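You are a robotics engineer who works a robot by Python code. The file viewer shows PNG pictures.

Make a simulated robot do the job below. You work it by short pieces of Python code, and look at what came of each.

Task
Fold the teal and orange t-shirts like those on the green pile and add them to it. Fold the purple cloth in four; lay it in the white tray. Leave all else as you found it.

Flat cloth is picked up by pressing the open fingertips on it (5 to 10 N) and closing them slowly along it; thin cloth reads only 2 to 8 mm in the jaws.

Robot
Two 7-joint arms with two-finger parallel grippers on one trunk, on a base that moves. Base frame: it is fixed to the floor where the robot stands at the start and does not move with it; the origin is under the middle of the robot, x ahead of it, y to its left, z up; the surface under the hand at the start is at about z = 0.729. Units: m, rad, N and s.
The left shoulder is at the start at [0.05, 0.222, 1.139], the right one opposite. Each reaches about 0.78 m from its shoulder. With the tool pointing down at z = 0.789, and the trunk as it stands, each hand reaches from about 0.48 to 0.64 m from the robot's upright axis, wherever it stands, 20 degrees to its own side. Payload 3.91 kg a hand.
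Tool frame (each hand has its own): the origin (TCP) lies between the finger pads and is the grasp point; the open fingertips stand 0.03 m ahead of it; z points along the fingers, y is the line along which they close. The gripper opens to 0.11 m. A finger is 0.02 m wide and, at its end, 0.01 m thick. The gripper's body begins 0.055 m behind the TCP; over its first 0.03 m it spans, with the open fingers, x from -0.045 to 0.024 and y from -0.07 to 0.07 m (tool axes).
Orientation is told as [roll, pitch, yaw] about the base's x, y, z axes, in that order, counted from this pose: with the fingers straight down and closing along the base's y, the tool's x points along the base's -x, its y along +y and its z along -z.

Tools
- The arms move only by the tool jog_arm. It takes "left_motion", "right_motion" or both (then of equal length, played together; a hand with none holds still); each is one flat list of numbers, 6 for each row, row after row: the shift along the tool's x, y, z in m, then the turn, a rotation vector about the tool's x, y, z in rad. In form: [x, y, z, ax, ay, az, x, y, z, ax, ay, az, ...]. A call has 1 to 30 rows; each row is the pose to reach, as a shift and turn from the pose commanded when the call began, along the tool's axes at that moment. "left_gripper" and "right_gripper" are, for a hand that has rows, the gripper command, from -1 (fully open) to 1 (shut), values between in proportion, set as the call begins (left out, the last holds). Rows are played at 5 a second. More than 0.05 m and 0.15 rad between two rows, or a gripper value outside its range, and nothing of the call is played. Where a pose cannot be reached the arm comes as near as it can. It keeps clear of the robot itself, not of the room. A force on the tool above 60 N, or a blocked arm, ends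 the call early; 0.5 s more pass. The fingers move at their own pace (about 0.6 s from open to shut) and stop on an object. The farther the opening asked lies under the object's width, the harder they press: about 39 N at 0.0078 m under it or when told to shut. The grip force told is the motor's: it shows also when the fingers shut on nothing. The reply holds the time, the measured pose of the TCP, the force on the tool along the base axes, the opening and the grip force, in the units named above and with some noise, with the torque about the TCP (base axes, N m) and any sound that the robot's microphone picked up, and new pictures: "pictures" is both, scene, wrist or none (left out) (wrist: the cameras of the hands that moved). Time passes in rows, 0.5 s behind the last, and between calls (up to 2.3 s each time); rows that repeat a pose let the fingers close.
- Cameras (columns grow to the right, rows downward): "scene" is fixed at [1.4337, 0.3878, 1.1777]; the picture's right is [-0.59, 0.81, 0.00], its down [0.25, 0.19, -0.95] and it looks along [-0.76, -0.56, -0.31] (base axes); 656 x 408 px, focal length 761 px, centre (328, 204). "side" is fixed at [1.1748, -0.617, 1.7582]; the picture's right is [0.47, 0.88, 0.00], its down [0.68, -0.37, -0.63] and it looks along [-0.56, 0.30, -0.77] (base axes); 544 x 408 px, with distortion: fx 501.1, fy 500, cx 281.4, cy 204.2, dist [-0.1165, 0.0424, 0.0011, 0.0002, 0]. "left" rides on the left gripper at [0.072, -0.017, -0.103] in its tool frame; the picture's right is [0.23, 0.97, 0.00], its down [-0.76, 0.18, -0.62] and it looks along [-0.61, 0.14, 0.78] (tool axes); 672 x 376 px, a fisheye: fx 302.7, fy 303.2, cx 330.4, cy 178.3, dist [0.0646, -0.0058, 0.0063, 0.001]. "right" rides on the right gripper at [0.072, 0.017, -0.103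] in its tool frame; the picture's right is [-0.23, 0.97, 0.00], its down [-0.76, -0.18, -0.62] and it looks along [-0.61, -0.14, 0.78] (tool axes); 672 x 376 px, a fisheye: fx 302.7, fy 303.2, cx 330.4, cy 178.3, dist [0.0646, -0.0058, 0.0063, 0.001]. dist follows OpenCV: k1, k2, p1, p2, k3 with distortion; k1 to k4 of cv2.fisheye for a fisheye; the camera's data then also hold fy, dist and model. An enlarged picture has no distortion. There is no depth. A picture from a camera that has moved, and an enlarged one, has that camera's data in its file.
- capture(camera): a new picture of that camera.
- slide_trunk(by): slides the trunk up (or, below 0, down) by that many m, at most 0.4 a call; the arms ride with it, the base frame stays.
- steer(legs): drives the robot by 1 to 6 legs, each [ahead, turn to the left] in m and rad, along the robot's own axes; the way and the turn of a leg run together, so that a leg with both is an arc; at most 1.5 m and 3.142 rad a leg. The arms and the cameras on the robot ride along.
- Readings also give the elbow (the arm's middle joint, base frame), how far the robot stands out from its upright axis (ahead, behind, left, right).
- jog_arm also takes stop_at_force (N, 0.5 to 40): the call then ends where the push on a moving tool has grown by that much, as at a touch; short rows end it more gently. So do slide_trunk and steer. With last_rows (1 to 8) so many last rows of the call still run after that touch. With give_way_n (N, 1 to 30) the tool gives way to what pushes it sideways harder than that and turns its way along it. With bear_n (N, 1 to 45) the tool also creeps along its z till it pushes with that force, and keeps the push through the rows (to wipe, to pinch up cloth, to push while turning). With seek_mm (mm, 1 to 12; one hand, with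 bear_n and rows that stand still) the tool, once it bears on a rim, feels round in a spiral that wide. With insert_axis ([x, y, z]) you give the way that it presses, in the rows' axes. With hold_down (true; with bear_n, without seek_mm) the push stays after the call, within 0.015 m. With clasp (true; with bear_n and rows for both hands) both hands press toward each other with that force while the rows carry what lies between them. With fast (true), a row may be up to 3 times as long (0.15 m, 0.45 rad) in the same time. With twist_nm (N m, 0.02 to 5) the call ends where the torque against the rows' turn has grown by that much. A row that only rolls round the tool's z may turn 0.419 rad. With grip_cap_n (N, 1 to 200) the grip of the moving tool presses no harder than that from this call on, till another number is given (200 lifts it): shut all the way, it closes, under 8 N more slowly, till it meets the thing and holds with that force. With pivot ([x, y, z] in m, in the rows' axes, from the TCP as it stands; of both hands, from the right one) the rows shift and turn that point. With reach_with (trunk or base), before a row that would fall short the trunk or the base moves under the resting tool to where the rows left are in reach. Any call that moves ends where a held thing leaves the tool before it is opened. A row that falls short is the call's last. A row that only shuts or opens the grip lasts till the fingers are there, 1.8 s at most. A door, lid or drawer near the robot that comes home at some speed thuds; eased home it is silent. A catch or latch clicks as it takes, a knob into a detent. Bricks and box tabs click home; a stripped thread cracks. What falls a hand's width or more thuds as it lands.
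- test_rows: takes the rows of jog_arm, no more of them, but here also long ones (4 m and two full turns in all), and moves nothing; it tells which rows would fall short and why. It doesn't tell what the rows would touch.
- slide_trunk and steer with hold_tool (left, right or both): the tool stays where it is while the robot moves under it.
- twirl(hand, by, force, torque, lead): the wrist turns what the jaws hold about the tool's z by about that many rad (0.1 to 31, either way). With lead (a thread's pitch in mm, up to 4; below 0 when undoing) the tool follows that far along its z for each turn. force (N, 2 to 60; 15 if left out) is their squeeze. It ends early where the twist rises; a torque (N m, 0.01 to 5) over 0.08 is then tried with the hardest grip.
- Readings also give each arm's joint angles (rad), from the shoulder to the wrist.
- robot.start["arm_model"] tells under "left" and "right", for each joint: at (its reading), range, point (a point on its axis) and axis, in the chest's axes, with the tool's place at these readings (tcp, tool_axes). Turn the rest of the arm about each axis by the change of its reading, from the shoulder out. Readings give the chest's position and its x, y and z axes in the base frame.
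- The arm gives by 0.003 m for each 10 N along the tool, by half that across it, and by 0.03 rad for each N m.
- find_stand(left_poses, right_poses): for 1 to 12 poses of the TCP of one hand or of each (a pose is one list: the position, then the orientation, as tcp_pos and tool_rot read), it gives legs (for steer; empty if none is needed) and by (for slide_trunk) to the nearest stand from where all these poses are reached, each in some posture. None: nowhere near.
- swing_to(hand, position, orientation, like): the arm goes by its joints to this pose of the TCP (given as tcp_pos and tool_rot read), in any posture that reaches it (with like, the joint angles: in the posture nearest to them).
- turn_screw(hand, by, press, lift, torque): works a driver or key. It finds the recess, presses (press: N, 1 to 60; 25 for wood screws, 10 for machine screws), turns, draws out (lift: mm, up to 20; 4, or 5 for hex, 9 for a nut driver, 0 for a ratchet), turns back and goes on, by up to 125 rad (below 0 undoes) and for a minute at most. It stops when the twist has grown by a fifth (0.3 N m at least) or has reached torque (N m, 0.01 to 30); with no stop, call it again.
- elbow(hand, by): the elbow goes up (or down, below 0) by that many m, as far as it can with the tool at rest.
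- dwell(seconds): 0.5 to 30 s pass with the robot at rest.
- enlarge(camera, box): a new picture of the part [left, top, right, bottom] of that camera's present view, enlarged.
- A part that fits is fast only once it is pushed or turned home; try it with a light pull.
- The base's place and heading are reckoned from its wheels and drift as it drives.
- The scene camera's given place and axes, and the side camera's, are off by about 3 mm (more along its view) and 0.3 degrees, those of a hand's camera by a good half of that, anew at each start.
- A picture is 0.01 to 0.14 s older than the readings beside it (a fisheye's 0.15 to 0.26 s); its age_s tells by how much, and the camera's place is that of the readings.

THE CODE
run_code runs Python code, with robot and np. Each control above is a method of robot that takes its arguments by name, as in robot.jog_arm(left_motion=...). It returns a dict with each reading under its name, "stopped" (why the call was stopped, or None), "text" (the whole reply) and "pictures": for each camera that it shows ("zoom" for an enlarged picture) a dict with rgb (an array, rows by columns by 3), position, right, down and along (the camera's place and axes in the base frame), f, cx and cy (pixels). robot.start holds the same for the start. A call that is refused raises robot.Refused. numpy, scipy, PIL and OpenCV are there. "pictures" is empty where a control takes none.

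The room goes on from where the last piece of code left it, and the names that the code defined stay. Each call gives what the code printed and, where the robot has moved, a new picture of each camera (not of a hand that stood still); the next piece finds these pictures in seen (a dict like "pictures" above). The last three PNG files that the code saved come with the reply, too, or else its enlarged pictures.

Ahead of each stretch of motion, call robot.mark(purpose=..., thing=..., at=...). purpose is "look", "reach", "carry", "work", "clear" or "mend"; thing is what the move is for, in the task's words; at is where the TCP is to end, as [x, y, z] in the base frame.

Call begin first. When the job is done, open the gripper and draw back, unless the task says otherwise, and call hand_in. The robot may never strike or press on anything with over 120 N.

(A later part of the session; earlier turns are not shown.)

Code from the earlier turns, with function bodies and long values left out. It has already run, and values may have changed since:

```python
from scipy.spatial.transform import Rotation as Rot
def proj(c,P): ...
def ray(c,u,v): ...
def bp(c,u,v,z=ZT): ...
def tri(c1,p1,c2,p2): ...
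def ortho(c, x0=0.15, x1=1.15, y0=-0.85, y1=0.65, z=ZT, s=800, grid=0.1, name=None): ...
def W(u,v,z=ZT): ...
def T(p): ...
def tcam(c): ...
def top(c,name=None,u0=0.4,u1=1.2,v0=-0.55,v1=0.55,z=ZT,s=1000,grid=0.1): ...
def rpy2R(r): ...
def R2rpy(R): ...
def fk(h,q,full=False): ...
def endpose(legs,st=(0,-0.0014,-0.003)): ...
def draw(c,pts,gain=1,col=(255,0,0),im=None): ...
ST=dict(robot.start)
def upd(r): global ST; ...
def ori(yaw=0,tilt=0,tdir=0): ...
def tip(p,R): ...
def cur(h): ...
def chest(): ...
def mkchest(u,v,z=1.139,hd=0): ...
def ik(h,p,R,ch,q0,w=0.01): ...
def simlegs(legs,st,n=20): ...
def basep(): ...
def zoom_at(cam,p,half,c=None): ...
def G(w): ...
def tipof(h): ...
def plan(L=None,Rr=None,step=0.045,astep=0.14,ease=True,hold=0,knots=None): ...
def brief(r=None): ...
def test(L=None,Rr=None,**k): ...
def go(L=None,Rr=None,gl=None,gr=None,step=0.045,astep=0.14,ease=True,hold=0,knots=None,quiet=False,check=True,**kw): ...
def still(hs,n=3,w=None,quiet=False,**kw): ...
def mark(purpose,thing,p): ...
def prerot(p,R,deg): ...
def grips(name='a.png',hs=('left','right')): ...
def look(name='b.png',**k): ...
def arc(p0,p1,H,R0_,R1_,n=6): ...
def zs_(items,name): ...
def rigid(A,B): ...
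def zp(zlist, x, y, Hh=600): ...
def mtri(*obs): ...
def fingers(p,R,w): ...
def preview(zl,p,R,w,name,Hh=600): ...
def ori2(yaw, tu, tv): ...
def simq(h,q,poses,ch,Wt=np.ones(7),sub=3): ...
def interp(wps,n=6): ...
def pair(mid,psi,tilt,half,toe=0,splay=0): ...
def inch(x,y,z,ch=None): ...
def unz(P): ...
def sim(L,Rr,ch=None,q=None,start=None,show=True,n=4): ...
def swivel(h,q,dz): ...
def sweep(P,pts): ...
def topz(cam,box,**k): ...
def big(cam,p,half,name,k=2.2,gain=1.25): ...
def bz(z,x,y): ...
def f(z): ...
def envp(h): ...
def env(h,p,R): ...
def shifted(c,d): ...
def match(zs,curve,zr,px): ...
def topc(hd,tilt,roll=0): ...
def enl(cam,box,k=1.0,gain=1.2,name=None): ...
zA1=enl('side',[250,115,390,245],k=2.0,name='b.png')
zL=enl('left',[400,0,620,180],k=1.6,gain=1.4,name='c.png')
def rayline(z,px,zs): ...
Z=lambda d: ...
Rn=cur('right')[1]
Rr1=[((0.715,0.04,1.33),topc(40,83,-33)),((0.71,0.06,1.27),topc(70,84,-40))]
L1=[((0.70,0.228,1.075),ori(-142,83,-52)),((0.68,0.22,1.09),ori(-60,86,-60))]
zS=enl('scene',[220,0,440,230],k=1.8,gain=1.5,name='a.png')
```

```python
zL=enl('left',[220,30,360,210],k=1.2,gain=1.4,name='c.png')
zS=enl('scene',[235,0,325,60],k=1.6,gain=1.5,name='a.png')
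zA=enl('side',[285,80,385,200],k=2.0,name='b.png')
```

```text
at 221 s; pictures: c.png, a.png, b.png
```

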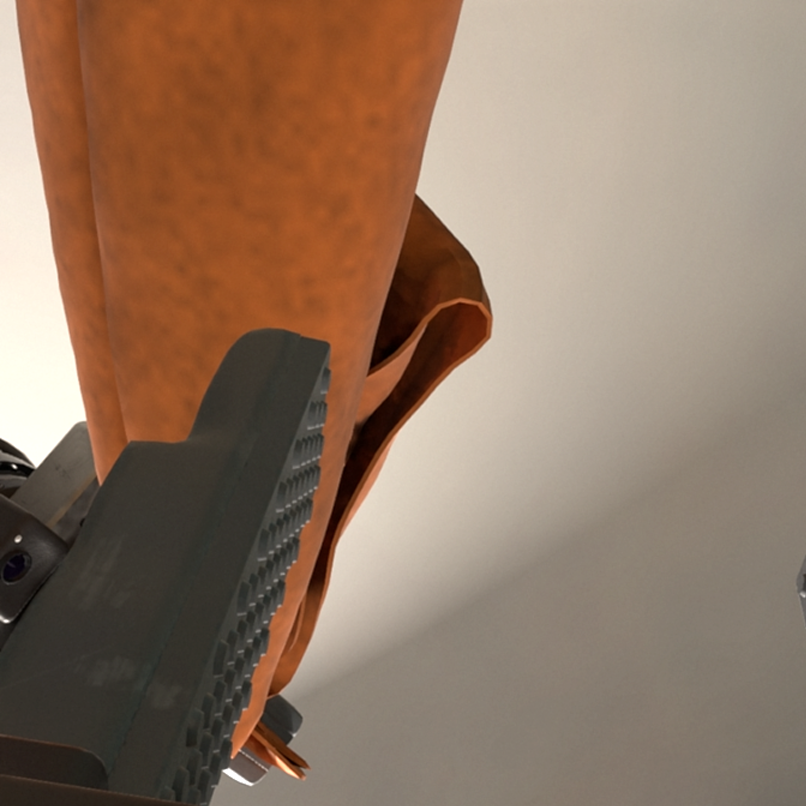

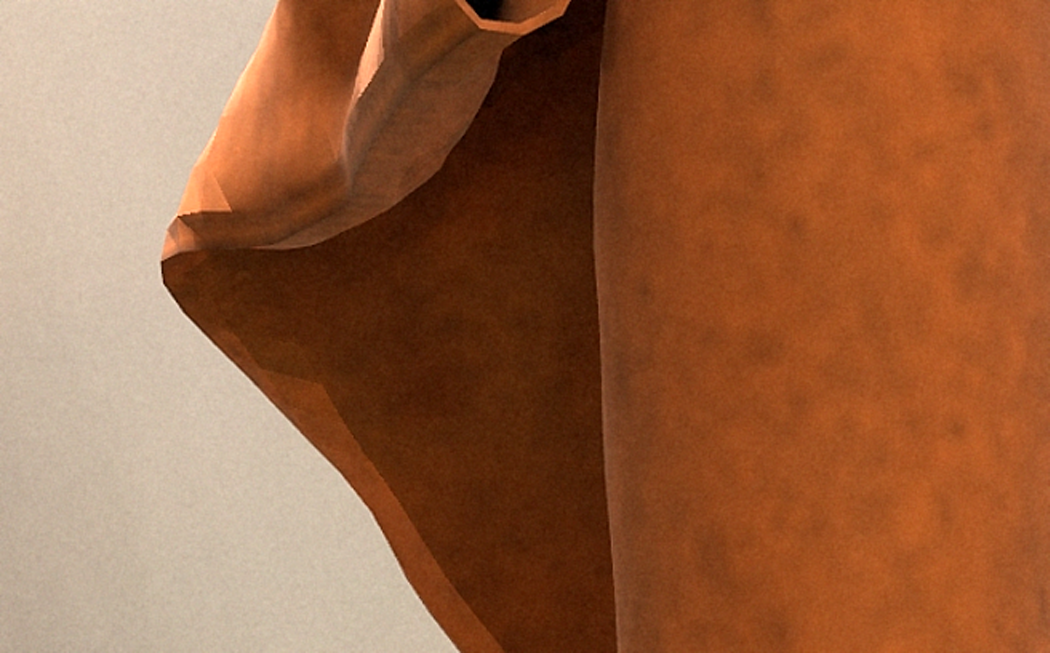

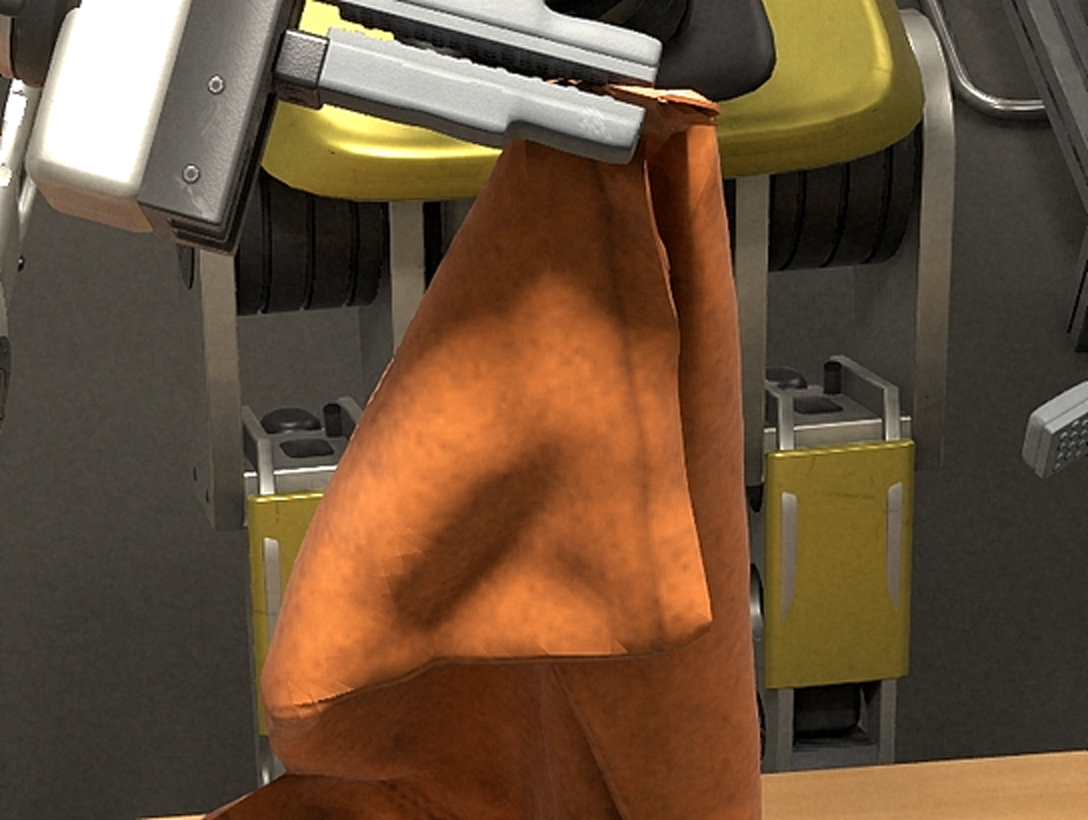

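```python
zA2=shifted(zA,(0.0,0.0085)); zS2=shifted(zS,(0.0,0.0085))
print('corner',mtri(bz(zA2,710,622),bz(zS2,490,25),bz(zL,488,320)),mtri(bz(zA2,710,622),bz(zL,488,320)),mtri(bz(zS2,520,30),bz(zL,472,300)))
print('kink',mtri(bz(zA2,275,712),bz(zS2,168,250)))
print('seam bend',mtri(bz(zA2,432,660),bz(zS2,350,190)))
print('held tip',mtri(bz(zA2,718,106),bz(zL,305,772)))
hemc=[(710,622),(695,530),(682,420),(678,330),(662,250),(645,160)]
for px in [(450,368),(400,425),(365,490),(335,545),(320,610),(300,665)]: print('hem',match(zA2,hemc,zL,px))
body=[(760,800),(752,620),(745,450),(735,300),(715,130)]
print('front piece silhouette in left/scene'); 
for px in [(598,50),(598,250)]:
    c,p=bz(zS2,*px); d=T(ray(c,*p)); o=T(c['position']); print([ (o+d*(v-o[1])/d[1]).round(3) for v in (0.04,0.06,0.08)])
for px in [(400,270),(360,400)]:
    c,p=bz(zL,*px); d=T(ray(c,*p)); o=T(c['position']); print([ (o+d*(v-o[1])/d[1]).round(3) for v in (0.06,0.08,0.10)])
```

```text
corner (array([0.744, 0.086, 1.124]), [0.0015, 0.0026, 0.0039]) (array([0.745, 0.086, 1.127]), [0.0025, 0.0025]) (array([0.739, 0.083, 1.123]), [0.0016, 0.0016])
kink (array([ 0.734, -0.024,  1.089]), [0.0007, 0.0007])
seam bend (array([0.729, 0.018, 1.099]), [0.0002, 0.0002])
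held tip (array([0.716, 0.077, 1.268]), [0.0012, 0.0012])
hem ((array([0.736, 0.083, 1.141]), [0.0001, 0.0001]), array([698., 550.]))
hem ((array([0.727, 0.081, 1.157]), [0.0001, 0.0001]), array([689., 480.]))
hem ((array([0.721, 0.078, 1.176]), [0.0, 0.0]), array([682., 410.]))
hem ((array([0.716, 0.076, 1.193]), [0.0001, 0.0001]), array([679., 347.]))
hem ((array([0.717, 0.07 , 1.217]), [0.0, 0.0]), array([667., 275.]))
hem ((array([0.716, 0.064, 1.24 ]), [0.0001, 0.0001]), array([653., 201.]))
front piece silhouette in left/scene
[array([0.707, 0.04 , 1.116]), array([0.718, 0.06 , 1.117]), array([0.728, 0.08 , 1.118])]
[array([0.708, 0.04 , 1.093]), array([0.718, 0.06 , 1.095]), array([0.729, 0.08 , 1.097])]
[array([0.731, 0.06 , 1.126]), array([0.721, 0.08 , 1.119]), array([0.711, 0.1  , 1.112])]
[array([0.725, 0.06 , 1.16 ]), array([0.716, 0.08 , 1.151]), array([0.706, 0.1  , 1.141])]
at 221 s; pictures: none, as the robot has not moved
```

```python
for d in (-18,18): print(d,-ori(-100+d,78,-100)[:,0].round(2))
d=[d for d in (-18,18) if (-ori(-100+d,78,-100)[:,0])[0]<-0.1][0]
Rl=ori(-100+d,78,-100)
L1=[((0.735,0.19,1.105),ori(-80+d/2,82,-80)),((0.752,0.115,1.118),Rl)]
sim(L1,None,n=8)
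mark('reach','orange t-shirt',(0.739,0.06,1.125))
r=go(L1,None,gl=0.036)
zL=enl('left',[240,30,420,210],k=1.2,gain=1.4,name='c.png')
zS=enl('scene',[235,0,355,80],k=1.6,gain=1.5,name='a.png')
zA=enl('side',[310,110,410,210],k=2.0,name='b.png')
```

```text
-18 [-0.34 -0.14  0.93]
18 [ 0.27 -0.25  0.93]
left elbow v 0.444..0.634 zmin 1.037 err 0.0000 0.000 end q [ 1.35  0.17 -0.91  0.88  2.25 -1.34 -1.51] elb [0.537 0.444 1.088]
left tip [0.752 0.115 1.118] w 0.0363 F [-1.5  2.3  0.2] elb [0.537 0.44  1.084] q [ 1.34  0.16 -0.87  0.87  2.21 -1.36 -1.5 ]
right tip [0.711 0.061 1.269] w 0.0043 F [-0.2 -2.5  0.1] elb [ 0.527 -0.133  1.024] q [ 1.08  0.32  0.09  1.73  1.5  -1.58 -2.75]
t 223.2 chest [0.206 0.171 1.14 ] hd 2.4
  >> ["left joints allow a turn about the tool's z of: [1.571, -4.712]"]
at 224 s; pictures: scene, left, side, c.png, a.png, b.png
```

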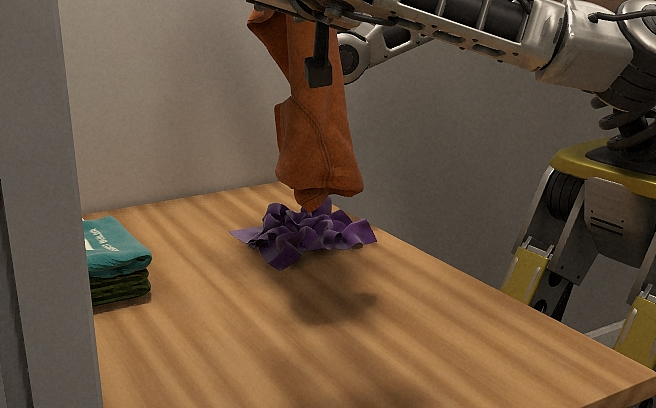

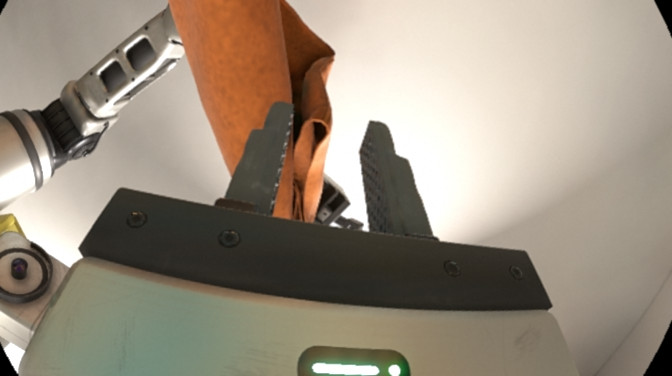

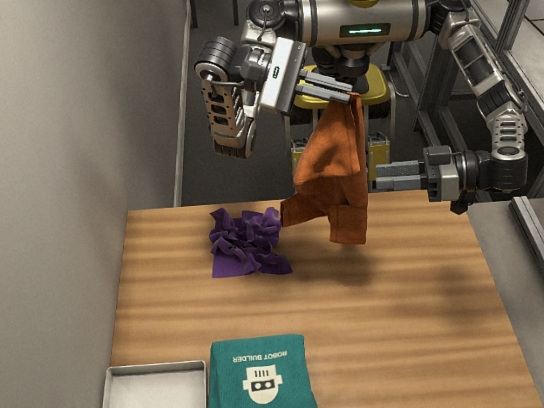

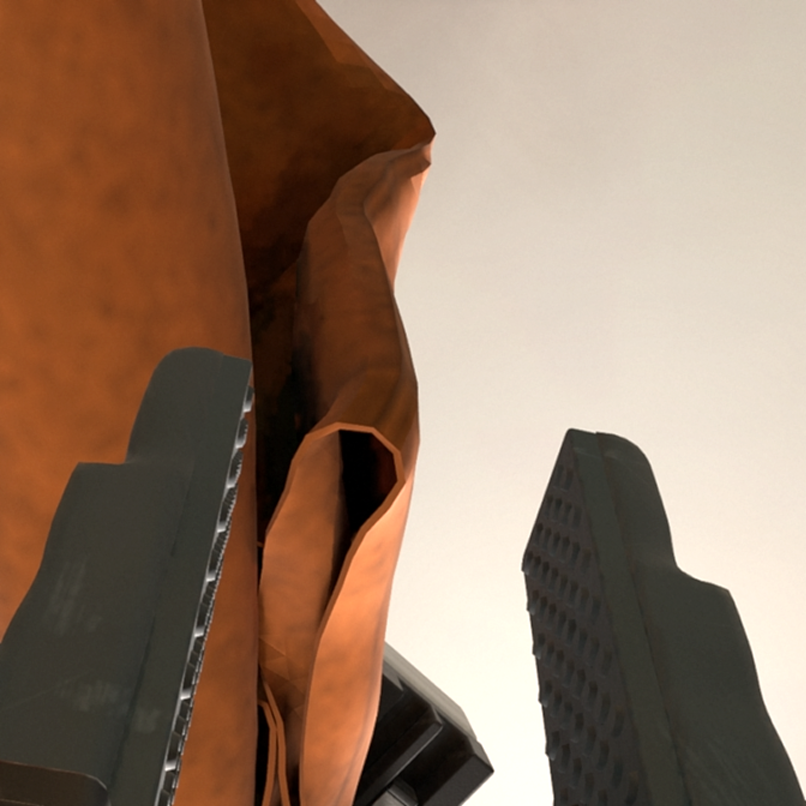

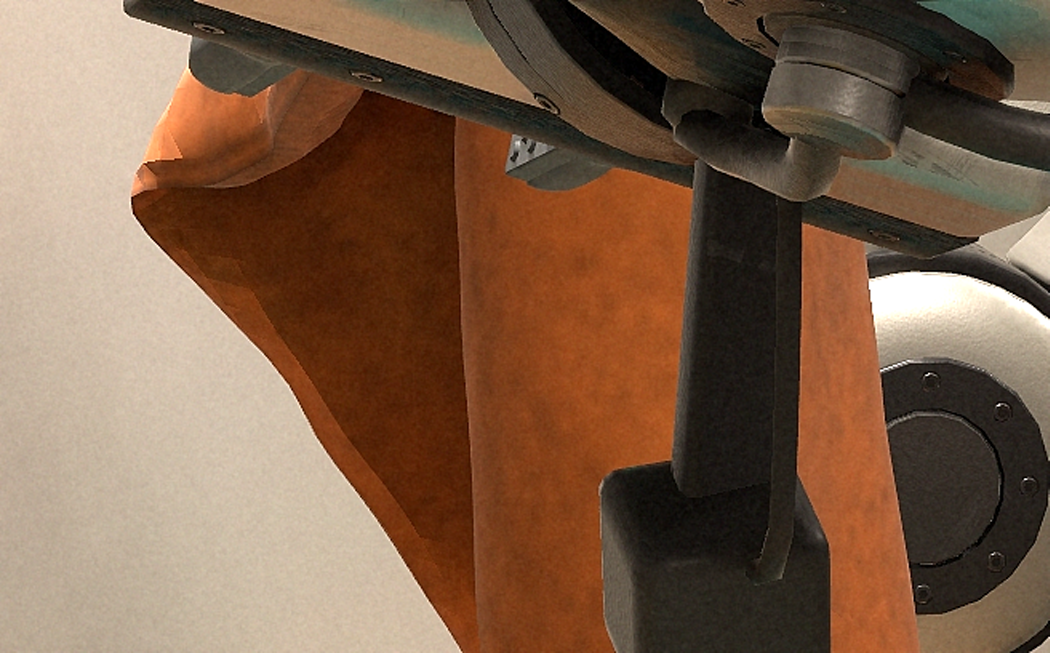

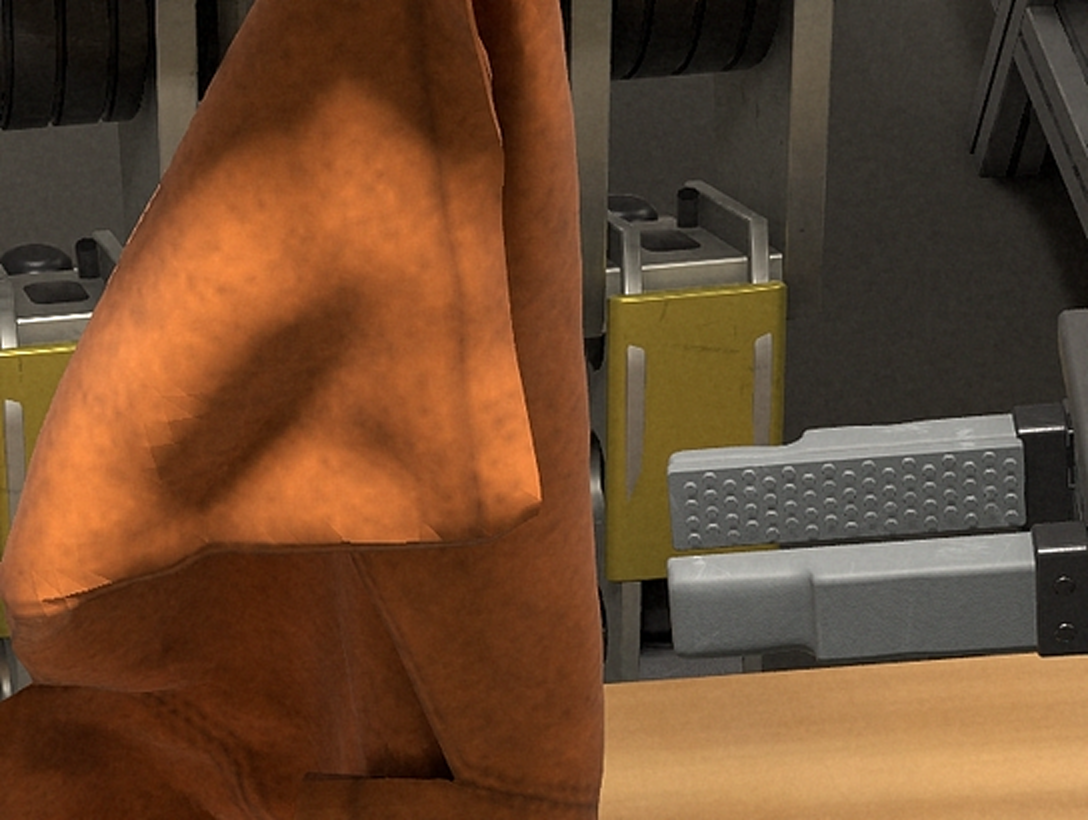

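```python
def atv(z,px,vs):
    c,p=bz(z,*px); d=T(ray(c,*p)); o=T(c['position']); return np.array([(o+d*(v-o[1])/d[1]) for v in vs]).round(3).tolist()
for n,px,vs in [('body',(243,260),(0.05,0.075)),('body',(255,400),(0.05,0.075)),('body',(258,520),(0.05,0.075)),('inner',(305,438),(0.085,)),('inner',(280,500),(0.082,)),('inner',(262,570),(0.08,)),('outer',(402,480),(0.085,)),('seam',(360,425),(0.085,)),('seam',(385,360),(0.068,)),('inner deep',(320,400),(0.06,)),('inner deep',(300,330),(0.04,)),('outer deep',(418,400),(0.066,))]:
    print(n,px,atv(zL,px,vs))
p=(0.739,0.060,1.124)
print(fingers(p,Rl,0.036).round(3))
```

```text
body (243, 260) [[0.711, 0.05, 1.103], [0.72, 0.075, 1.1]]
body (255, 400) [[0.71, 0.05, 1.127], [0.719, 0.075, 1.121]]
body (258, 520) [[0.707, 0.05, 1.15], [0.716, 0.075, 1.141]]
inner (305, 438) [[0.729, 0.085, 1.124]]
inner (280, 500) [[0.723, 0.082, 1.135]]
inner (262, 570) [[0.718, 0.08, 1.148]]
outer (402, 480) [[0.743, 0.085, 1.131]]
seam (360, 425) [[0.738, 0.085, 1.123]]
seam (385, 360) [[0.739, 0.068, 1.117]]
inner deep (320, 400) [[0.725, 0.06, 1.125]]
inner deep (300, 330) [[0.717, 0.04, 1.117]]
outer deep (418, 400) [[0.743, 0.066, 1.124]]
[[[0.719 0.063 1.128]
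  [0.726 0.066 1.109]
  [0.716 0.068 1.106]
  [0.71  0.065 1.125]]

 [[0.752 0.054 1.139]
  [0.759 0.057 1.12 ]
  [0.768 0.055 1.123]
  [0.762 0.052 1.142]]]
at 224 s; pictures: none, as the robot has not moved
```

```python
r=go([((0.745,0.088,1.119),Rl),((0.7395,0.064,1.120),Rl),((0.737,0.056,1.126),Rl)],None,step=0.018)
zL=enl('left',[240,30,420,210],k=1.2,gain=1.4,name='c.png')
zA=enl('side',[310,110,410,210],k=1.6,name='b.png')
```

```text
left tip [0.737 0.056 1.126] w 0.0363 F [-0.9  2.7  0. ] elb [0.54  0.414 1.088] q [ 1.36  0.07 -0.92  0.91  2.19 -1.24 -1.44]
right tip [0.711 0.06  1.27 ] w 0.0043 F [-0.3 -2.7  0.4] elb [ 0.527 -0.133  1.024] q [ 1.08  0.32  0.09  1.73  1.5  -1.58 -2.75]
t 224.9 chest [0.206 0.171 1.139] hd 2.4
  >> ["left joints allow a turn about the tool's z of: [1.571, -4.538]"]
at 225 s; pictures: scene, left, side, c.png, b.png
```

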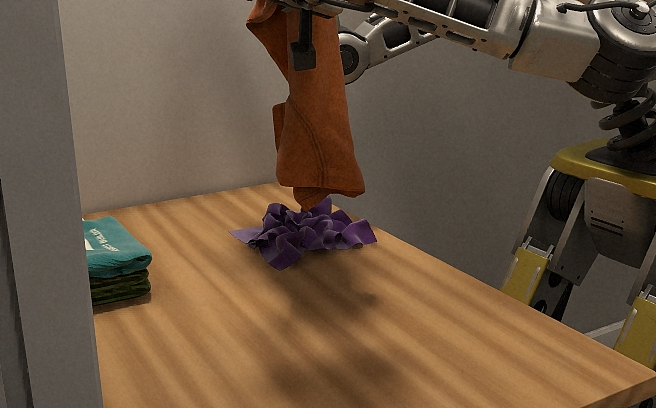

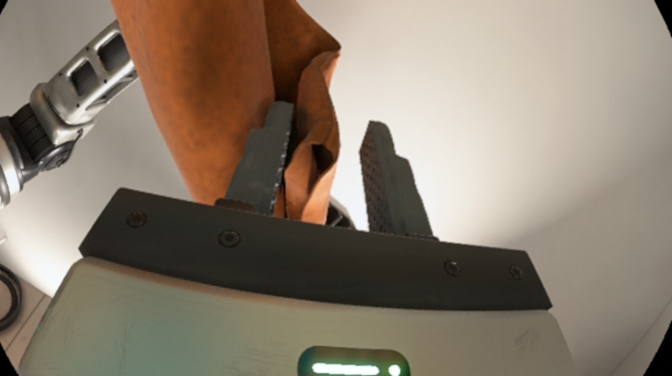

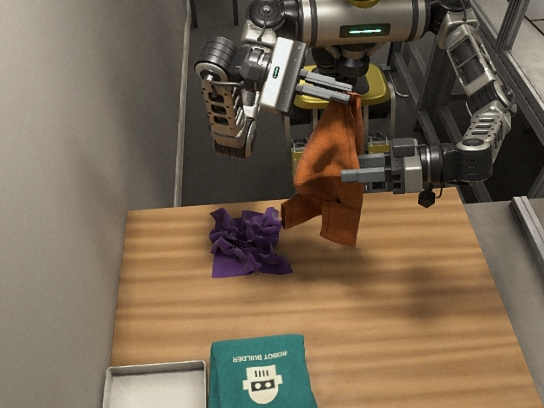

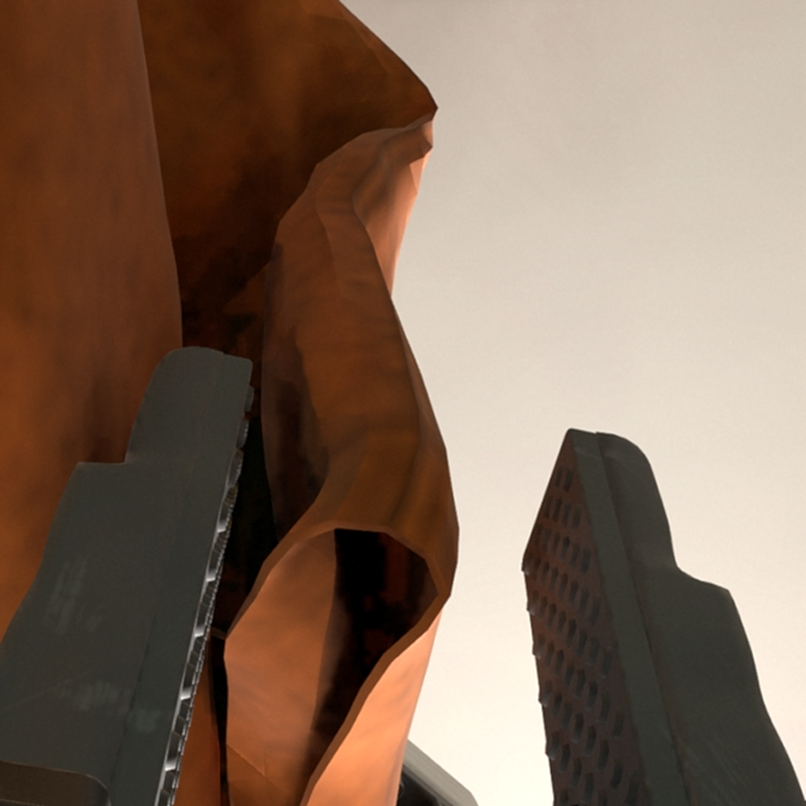

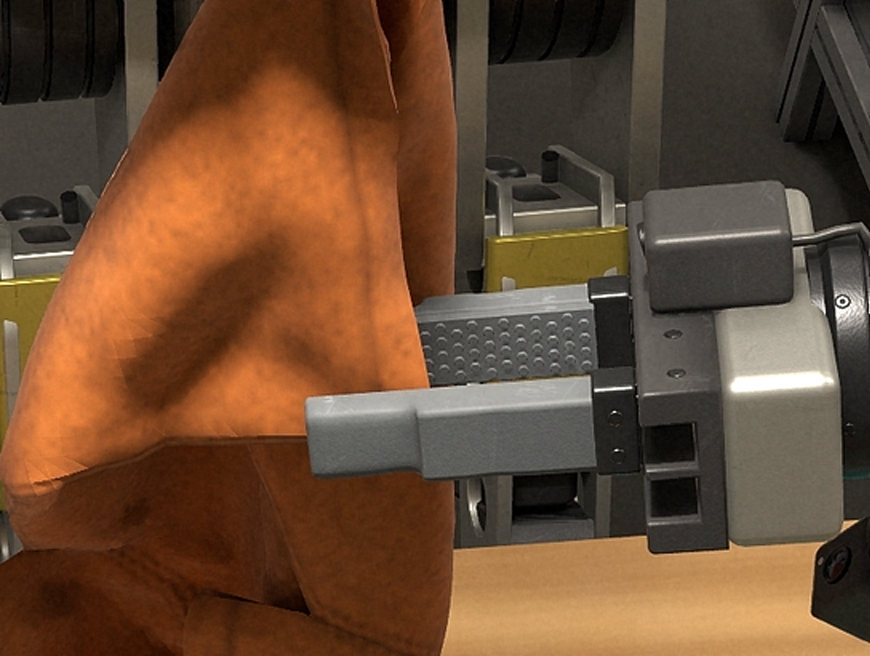

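```python
r=go([((0.736,0.062,1.130),Rl)],None,gl=0,hold=4,ease=False,grip_cap_n=35)
zL=enl('left',[240,30,420,210],k=1.0,gain=1.4,name='c.png')
zA=enl('side',[290,80,410,210],k=1.6,name='b.png')
```

```text
left tip [0.736 0.062 1.13 ] w 0.0025 F [-2.2  1.8  1.6] elb [0.54  0.419 1.088] q [ 1.36  0.09 -0.91  0.93  2.19 -1.24 -1.43]
right tip [0.711 0.06  1.269] w 0.0043 F [-0.3 -2.4  0.2] elb [ 0.527 -0.133  1.024] q [ 1.08  0.32  0.09  1.73  1.5  -1.58 -2.75]
t 229.2 chest [0.206 0.171 1.139] hd 2.4
  >> ["left joints allow a turn about the tool's z of: [1.571, -4.538]"]
at 230 s; pictures: scene, left, side, c.png, b.png
```

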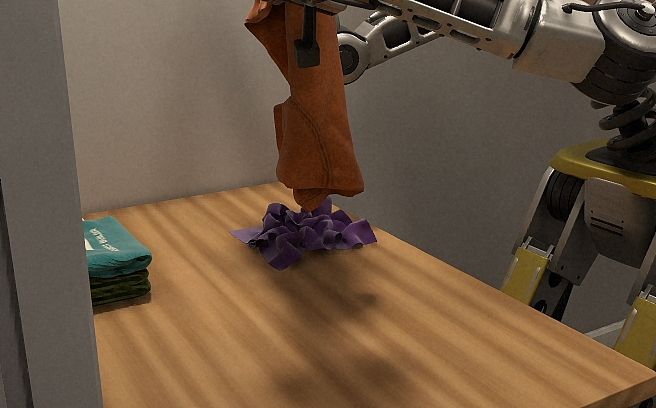

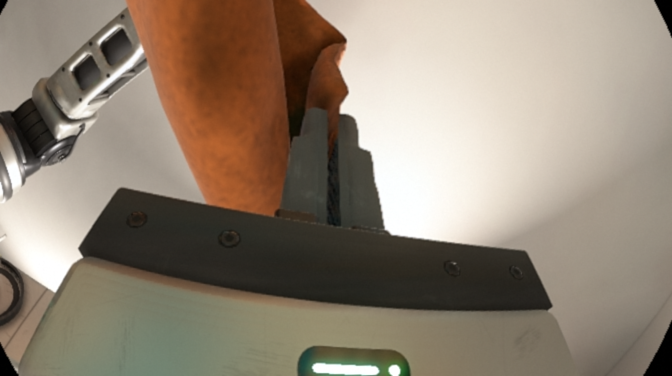

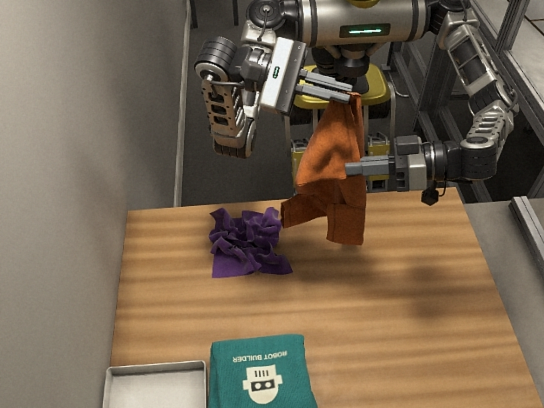

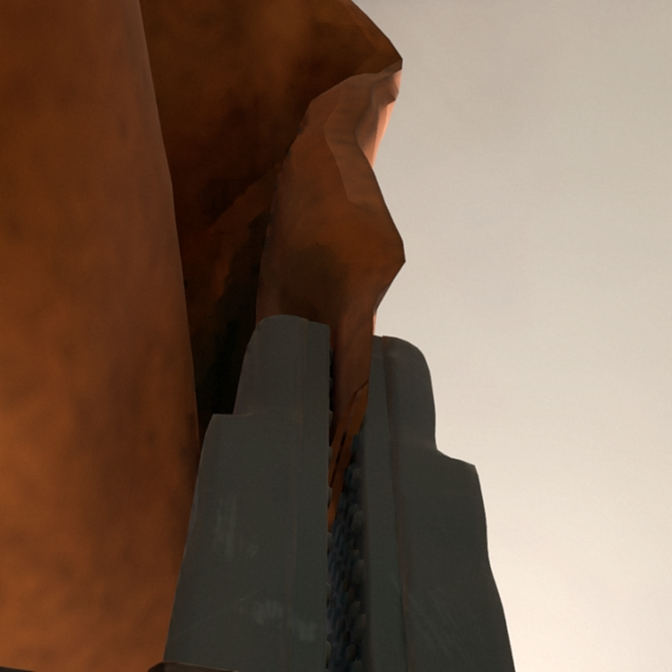

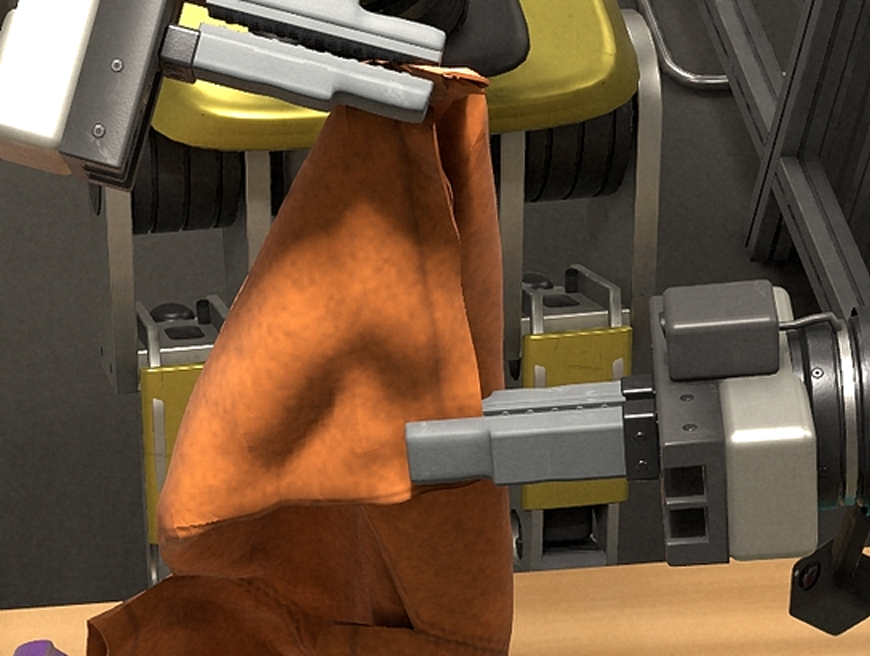

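```python
Rr1=[((0.665,0.075,1.262),topc(65,82,-40)),((0.61,0.09,1.25),topc(60,78,-40))]
L1=[((0.755,0.085,1.165),ori(-145,76,-92)),((0.745,0.09,1.245),ori(-172,74,-82))]
sim(L1,Rr1,n=8)
mark('work','orange t-shirt',L1[-1][0])
r=go(L1,Rr1,step=0.03)
zA=enl('side',[300,20,420,200],k=2.0,name='b.png')
zL=enl('left',[180,20,460,260],k=1.4,gain=1.3,name='c.png')
```

```text
left elbow v 0.422..0.456 zmin 1.090 err 0.0000 0.000 end q [ 1.53  0.21 -0.84  1.2   1.9  -1.09 -2.13] elb [0.539 0.456 1.139]
right elbow v -0.149..-0.134 zmin 1.008 err 0.0000 0.000 end q [ 1.02  0.38  0.04  2.25  1.37 -1.66 -2.24] elb [ 0.516 -0.149  1.012]
left tip [0.743 0.09  1.245] w 0.0025 F [-5.3  1.3 -2.7] elb [0.538 0.459 1.142] q [ 1.53  0.22 -0.86  1.21  1.92 -1.08 -2.13]
right tip [0.611 0.09  1.251] w 0.0043 F [ 2.5 -1.6 -0.7] elb [ 0.517 -0.148  1.013] q [ 1.03  0.38  0.04  2.25  1.37 -1.66 -2.24]
t 232.0 chest [0.206 0.171 1.139] hd 2.4
  >> ["left joints allow a turn about the tool's z of: [0.873, -5.411]", "right joints allow a turn about the tool's z of: [5.236, -0.698]"]
at 233 s; pictures: scene, right, left, side, b.png, c.png
```

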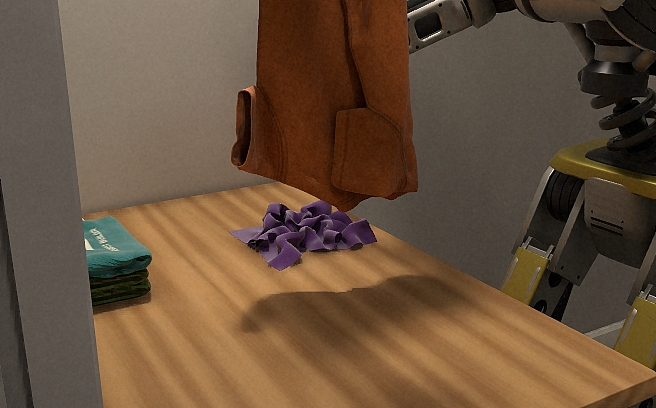

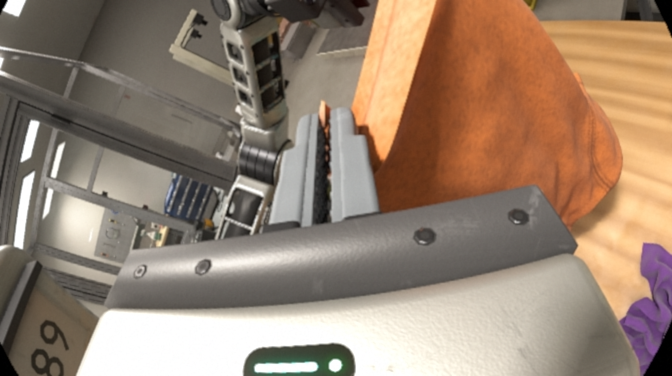

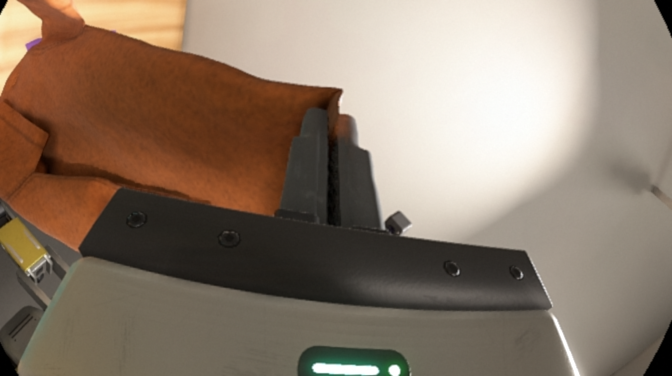

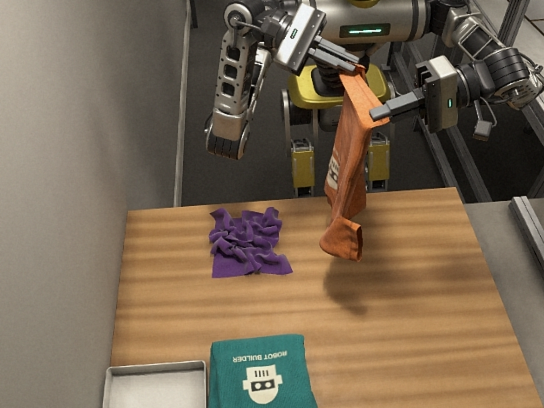

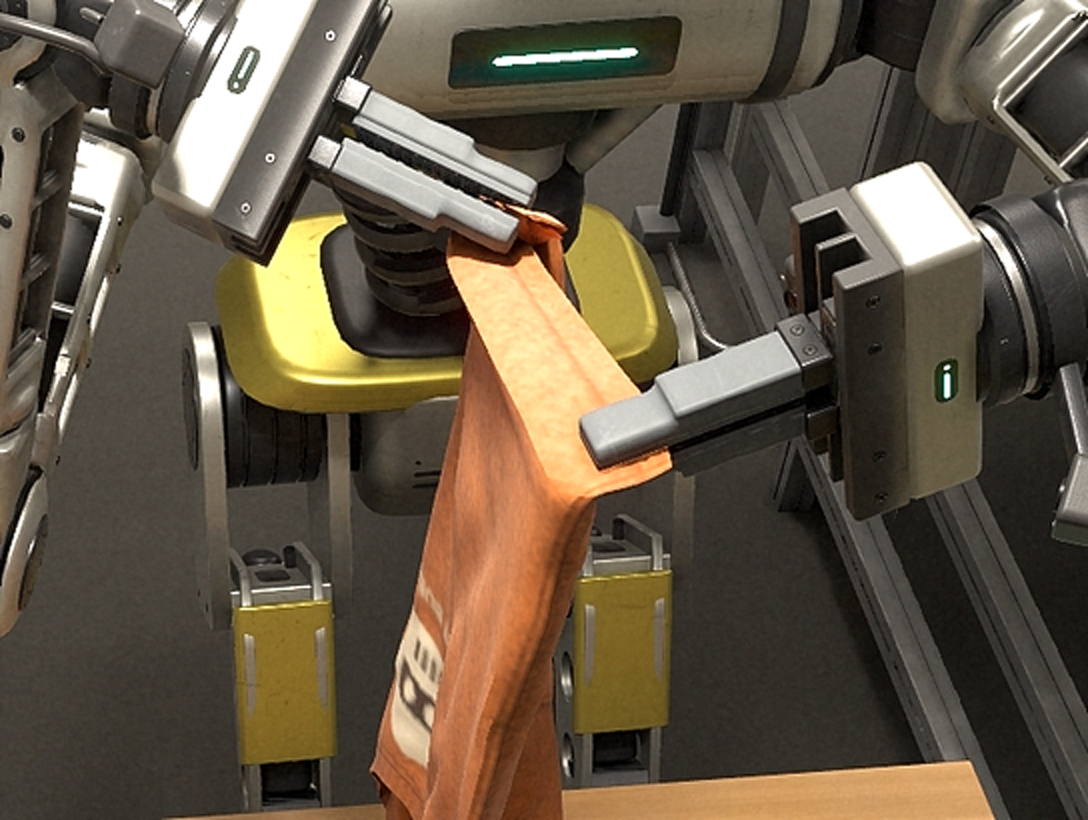

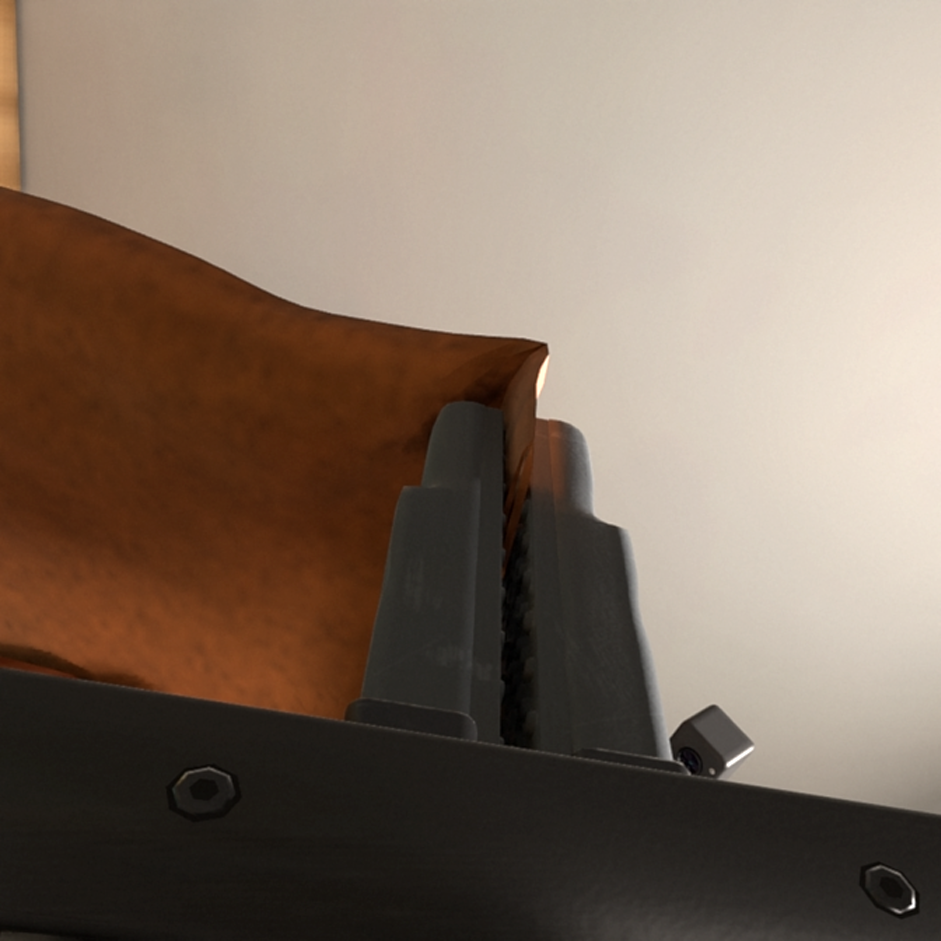

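```python
mark('mend','orange t-shirt',(0.57,0.09,1.25))
r=still(['right'],n=3,w=0,grip_cap_n=3,quiet=True)
p=tipof('right')
r=go(None,[(p+[-0.035,0,0],None)],step=0.008,stop_at_force=12)
zA=enl('side',[300,20,420,200],k=2.0,name='b.png')
grips('c.png',hs=('right',))
```

```text
left tip [0.742 0.089 1.245] w 0.0025 F [-10.    1.6  -1.7] elb [0.538 0.457 1.141] q [ 1.53  0.22 -0.86  1.2   1.92 -1.09 -2.13]
right tip [0.577 0.089 1.251] w 0.0062 F [ 7.  -1.2  0.4] elb [ 0.513 -0.166  1.021] q [ 1.04  0.44  0.05  2.36  1.43 -1.66 -2.11]
t 235.3 chest [0.206 0.171 1.139] hd 2.4
  >> ["right joints allow a turn about the tool's z of: [5.061, -0.873]"]
at 236 s; pictures: scene, right, side, b.png, c.png
```

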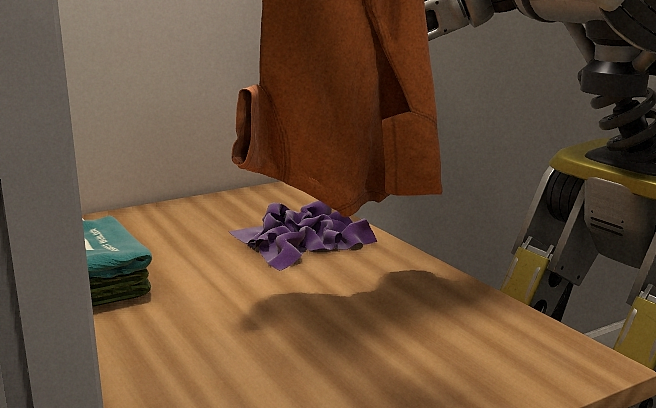

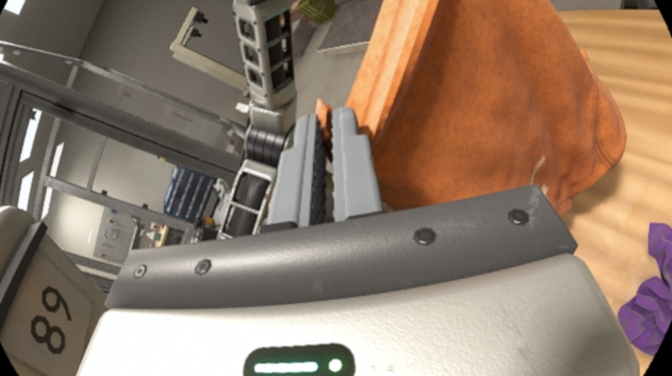

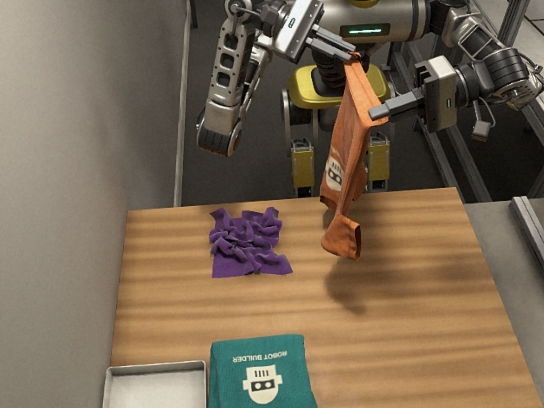

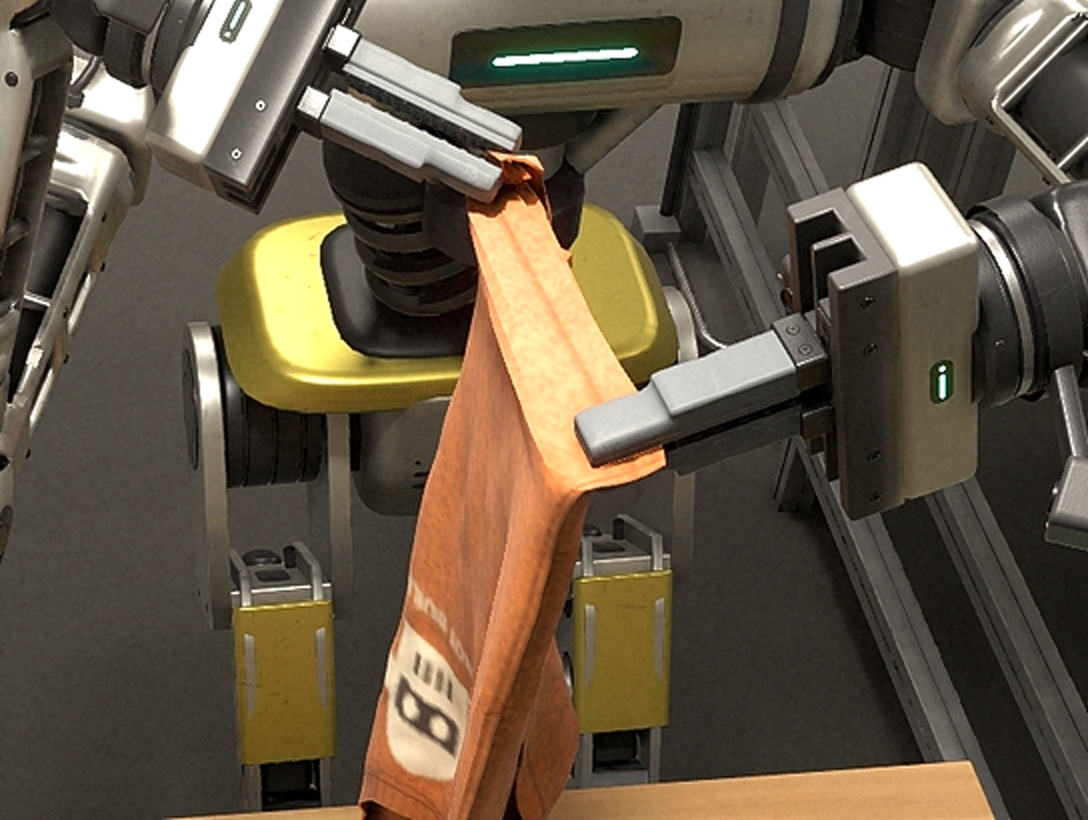

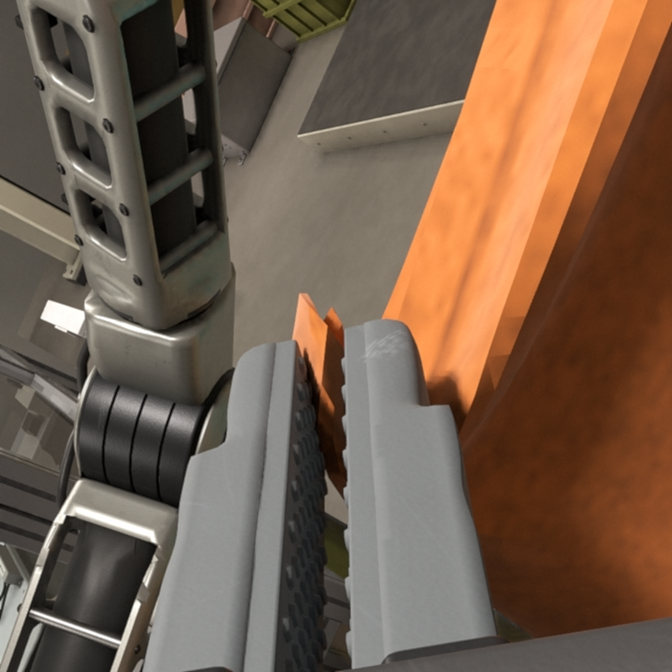

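```python
zA=enl('side',[335,38,385,98],k=2.0,gain=1.1,name='b.png')
zS=enl('scene',[210,0,470,230],k=1.8,gain=1.6,name='a.png')
print(ST['right_grip_force'] if 'right_grip_force' in ST else [k for k in ST if 'right' in k])
print(r['text'])
```

```text
['right_tcp_pos', 'right_tool_rot', 'right_ft_force', 'right_ft_torque', 'right_width', 'right_grasp_force', 'right_joint angles', 'right_elbow', "right joints allow a turn about the tool's z of", 'right_mean force', 'stopped in row 2 (right hand)']
t: 235.3
left_tcp_pos: [0.726, -0.1765, 1.2534]
left_tool_rot: [1.29, -0.002, 2.876]
left_ft_force: [-8.6, 5.3, -1.7]
left_ft_torque: [0.13, 0.15, 0.02]
left_width: 0.0025
left_grasp_force: 38.8
left_joint angles: [1.534, 0.22, -0.859, 1.201, 1.923, -1.086, -2.131]
left_elbow: [0.673, 0.214, 1.141]
right_tcp_pos: [0.543, -0.1577, 1.2575]
right_tool_rot: [-1.25, 0.847, 2.459]
right_ft_force: [6.0, -3.8, 0.4]
right_ft_torque: [0.24, 0.29, -0.41]
right_width: 0.0062
right_grasp_force: 6.0
right_joint angles: [1.042, 0.442, 0.047, 2.358, 1.429, -1.655, -2.114]
right_elbow: [0.409, -0.351, 1.021]
right joints allow a turn about the tool's z of: [5.061, -0.873]
trunk travel left (down, up): [-0.381, 0.101]
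robot x, y, heading: [0.2574, 0.0795, -0.354]
stands out: [0.62, 0.29, 0.35, 0.41]
chest position: [0.2564, 0.0783, 1.1392]
chest axes: [[0.938, -0.3465, -0.0001], [0.3465, 0.938, 0.0], [0.0001, -0.0001, 1.0]]
stops so far: 1
at 237 s; pictures: b.png, a.png
```

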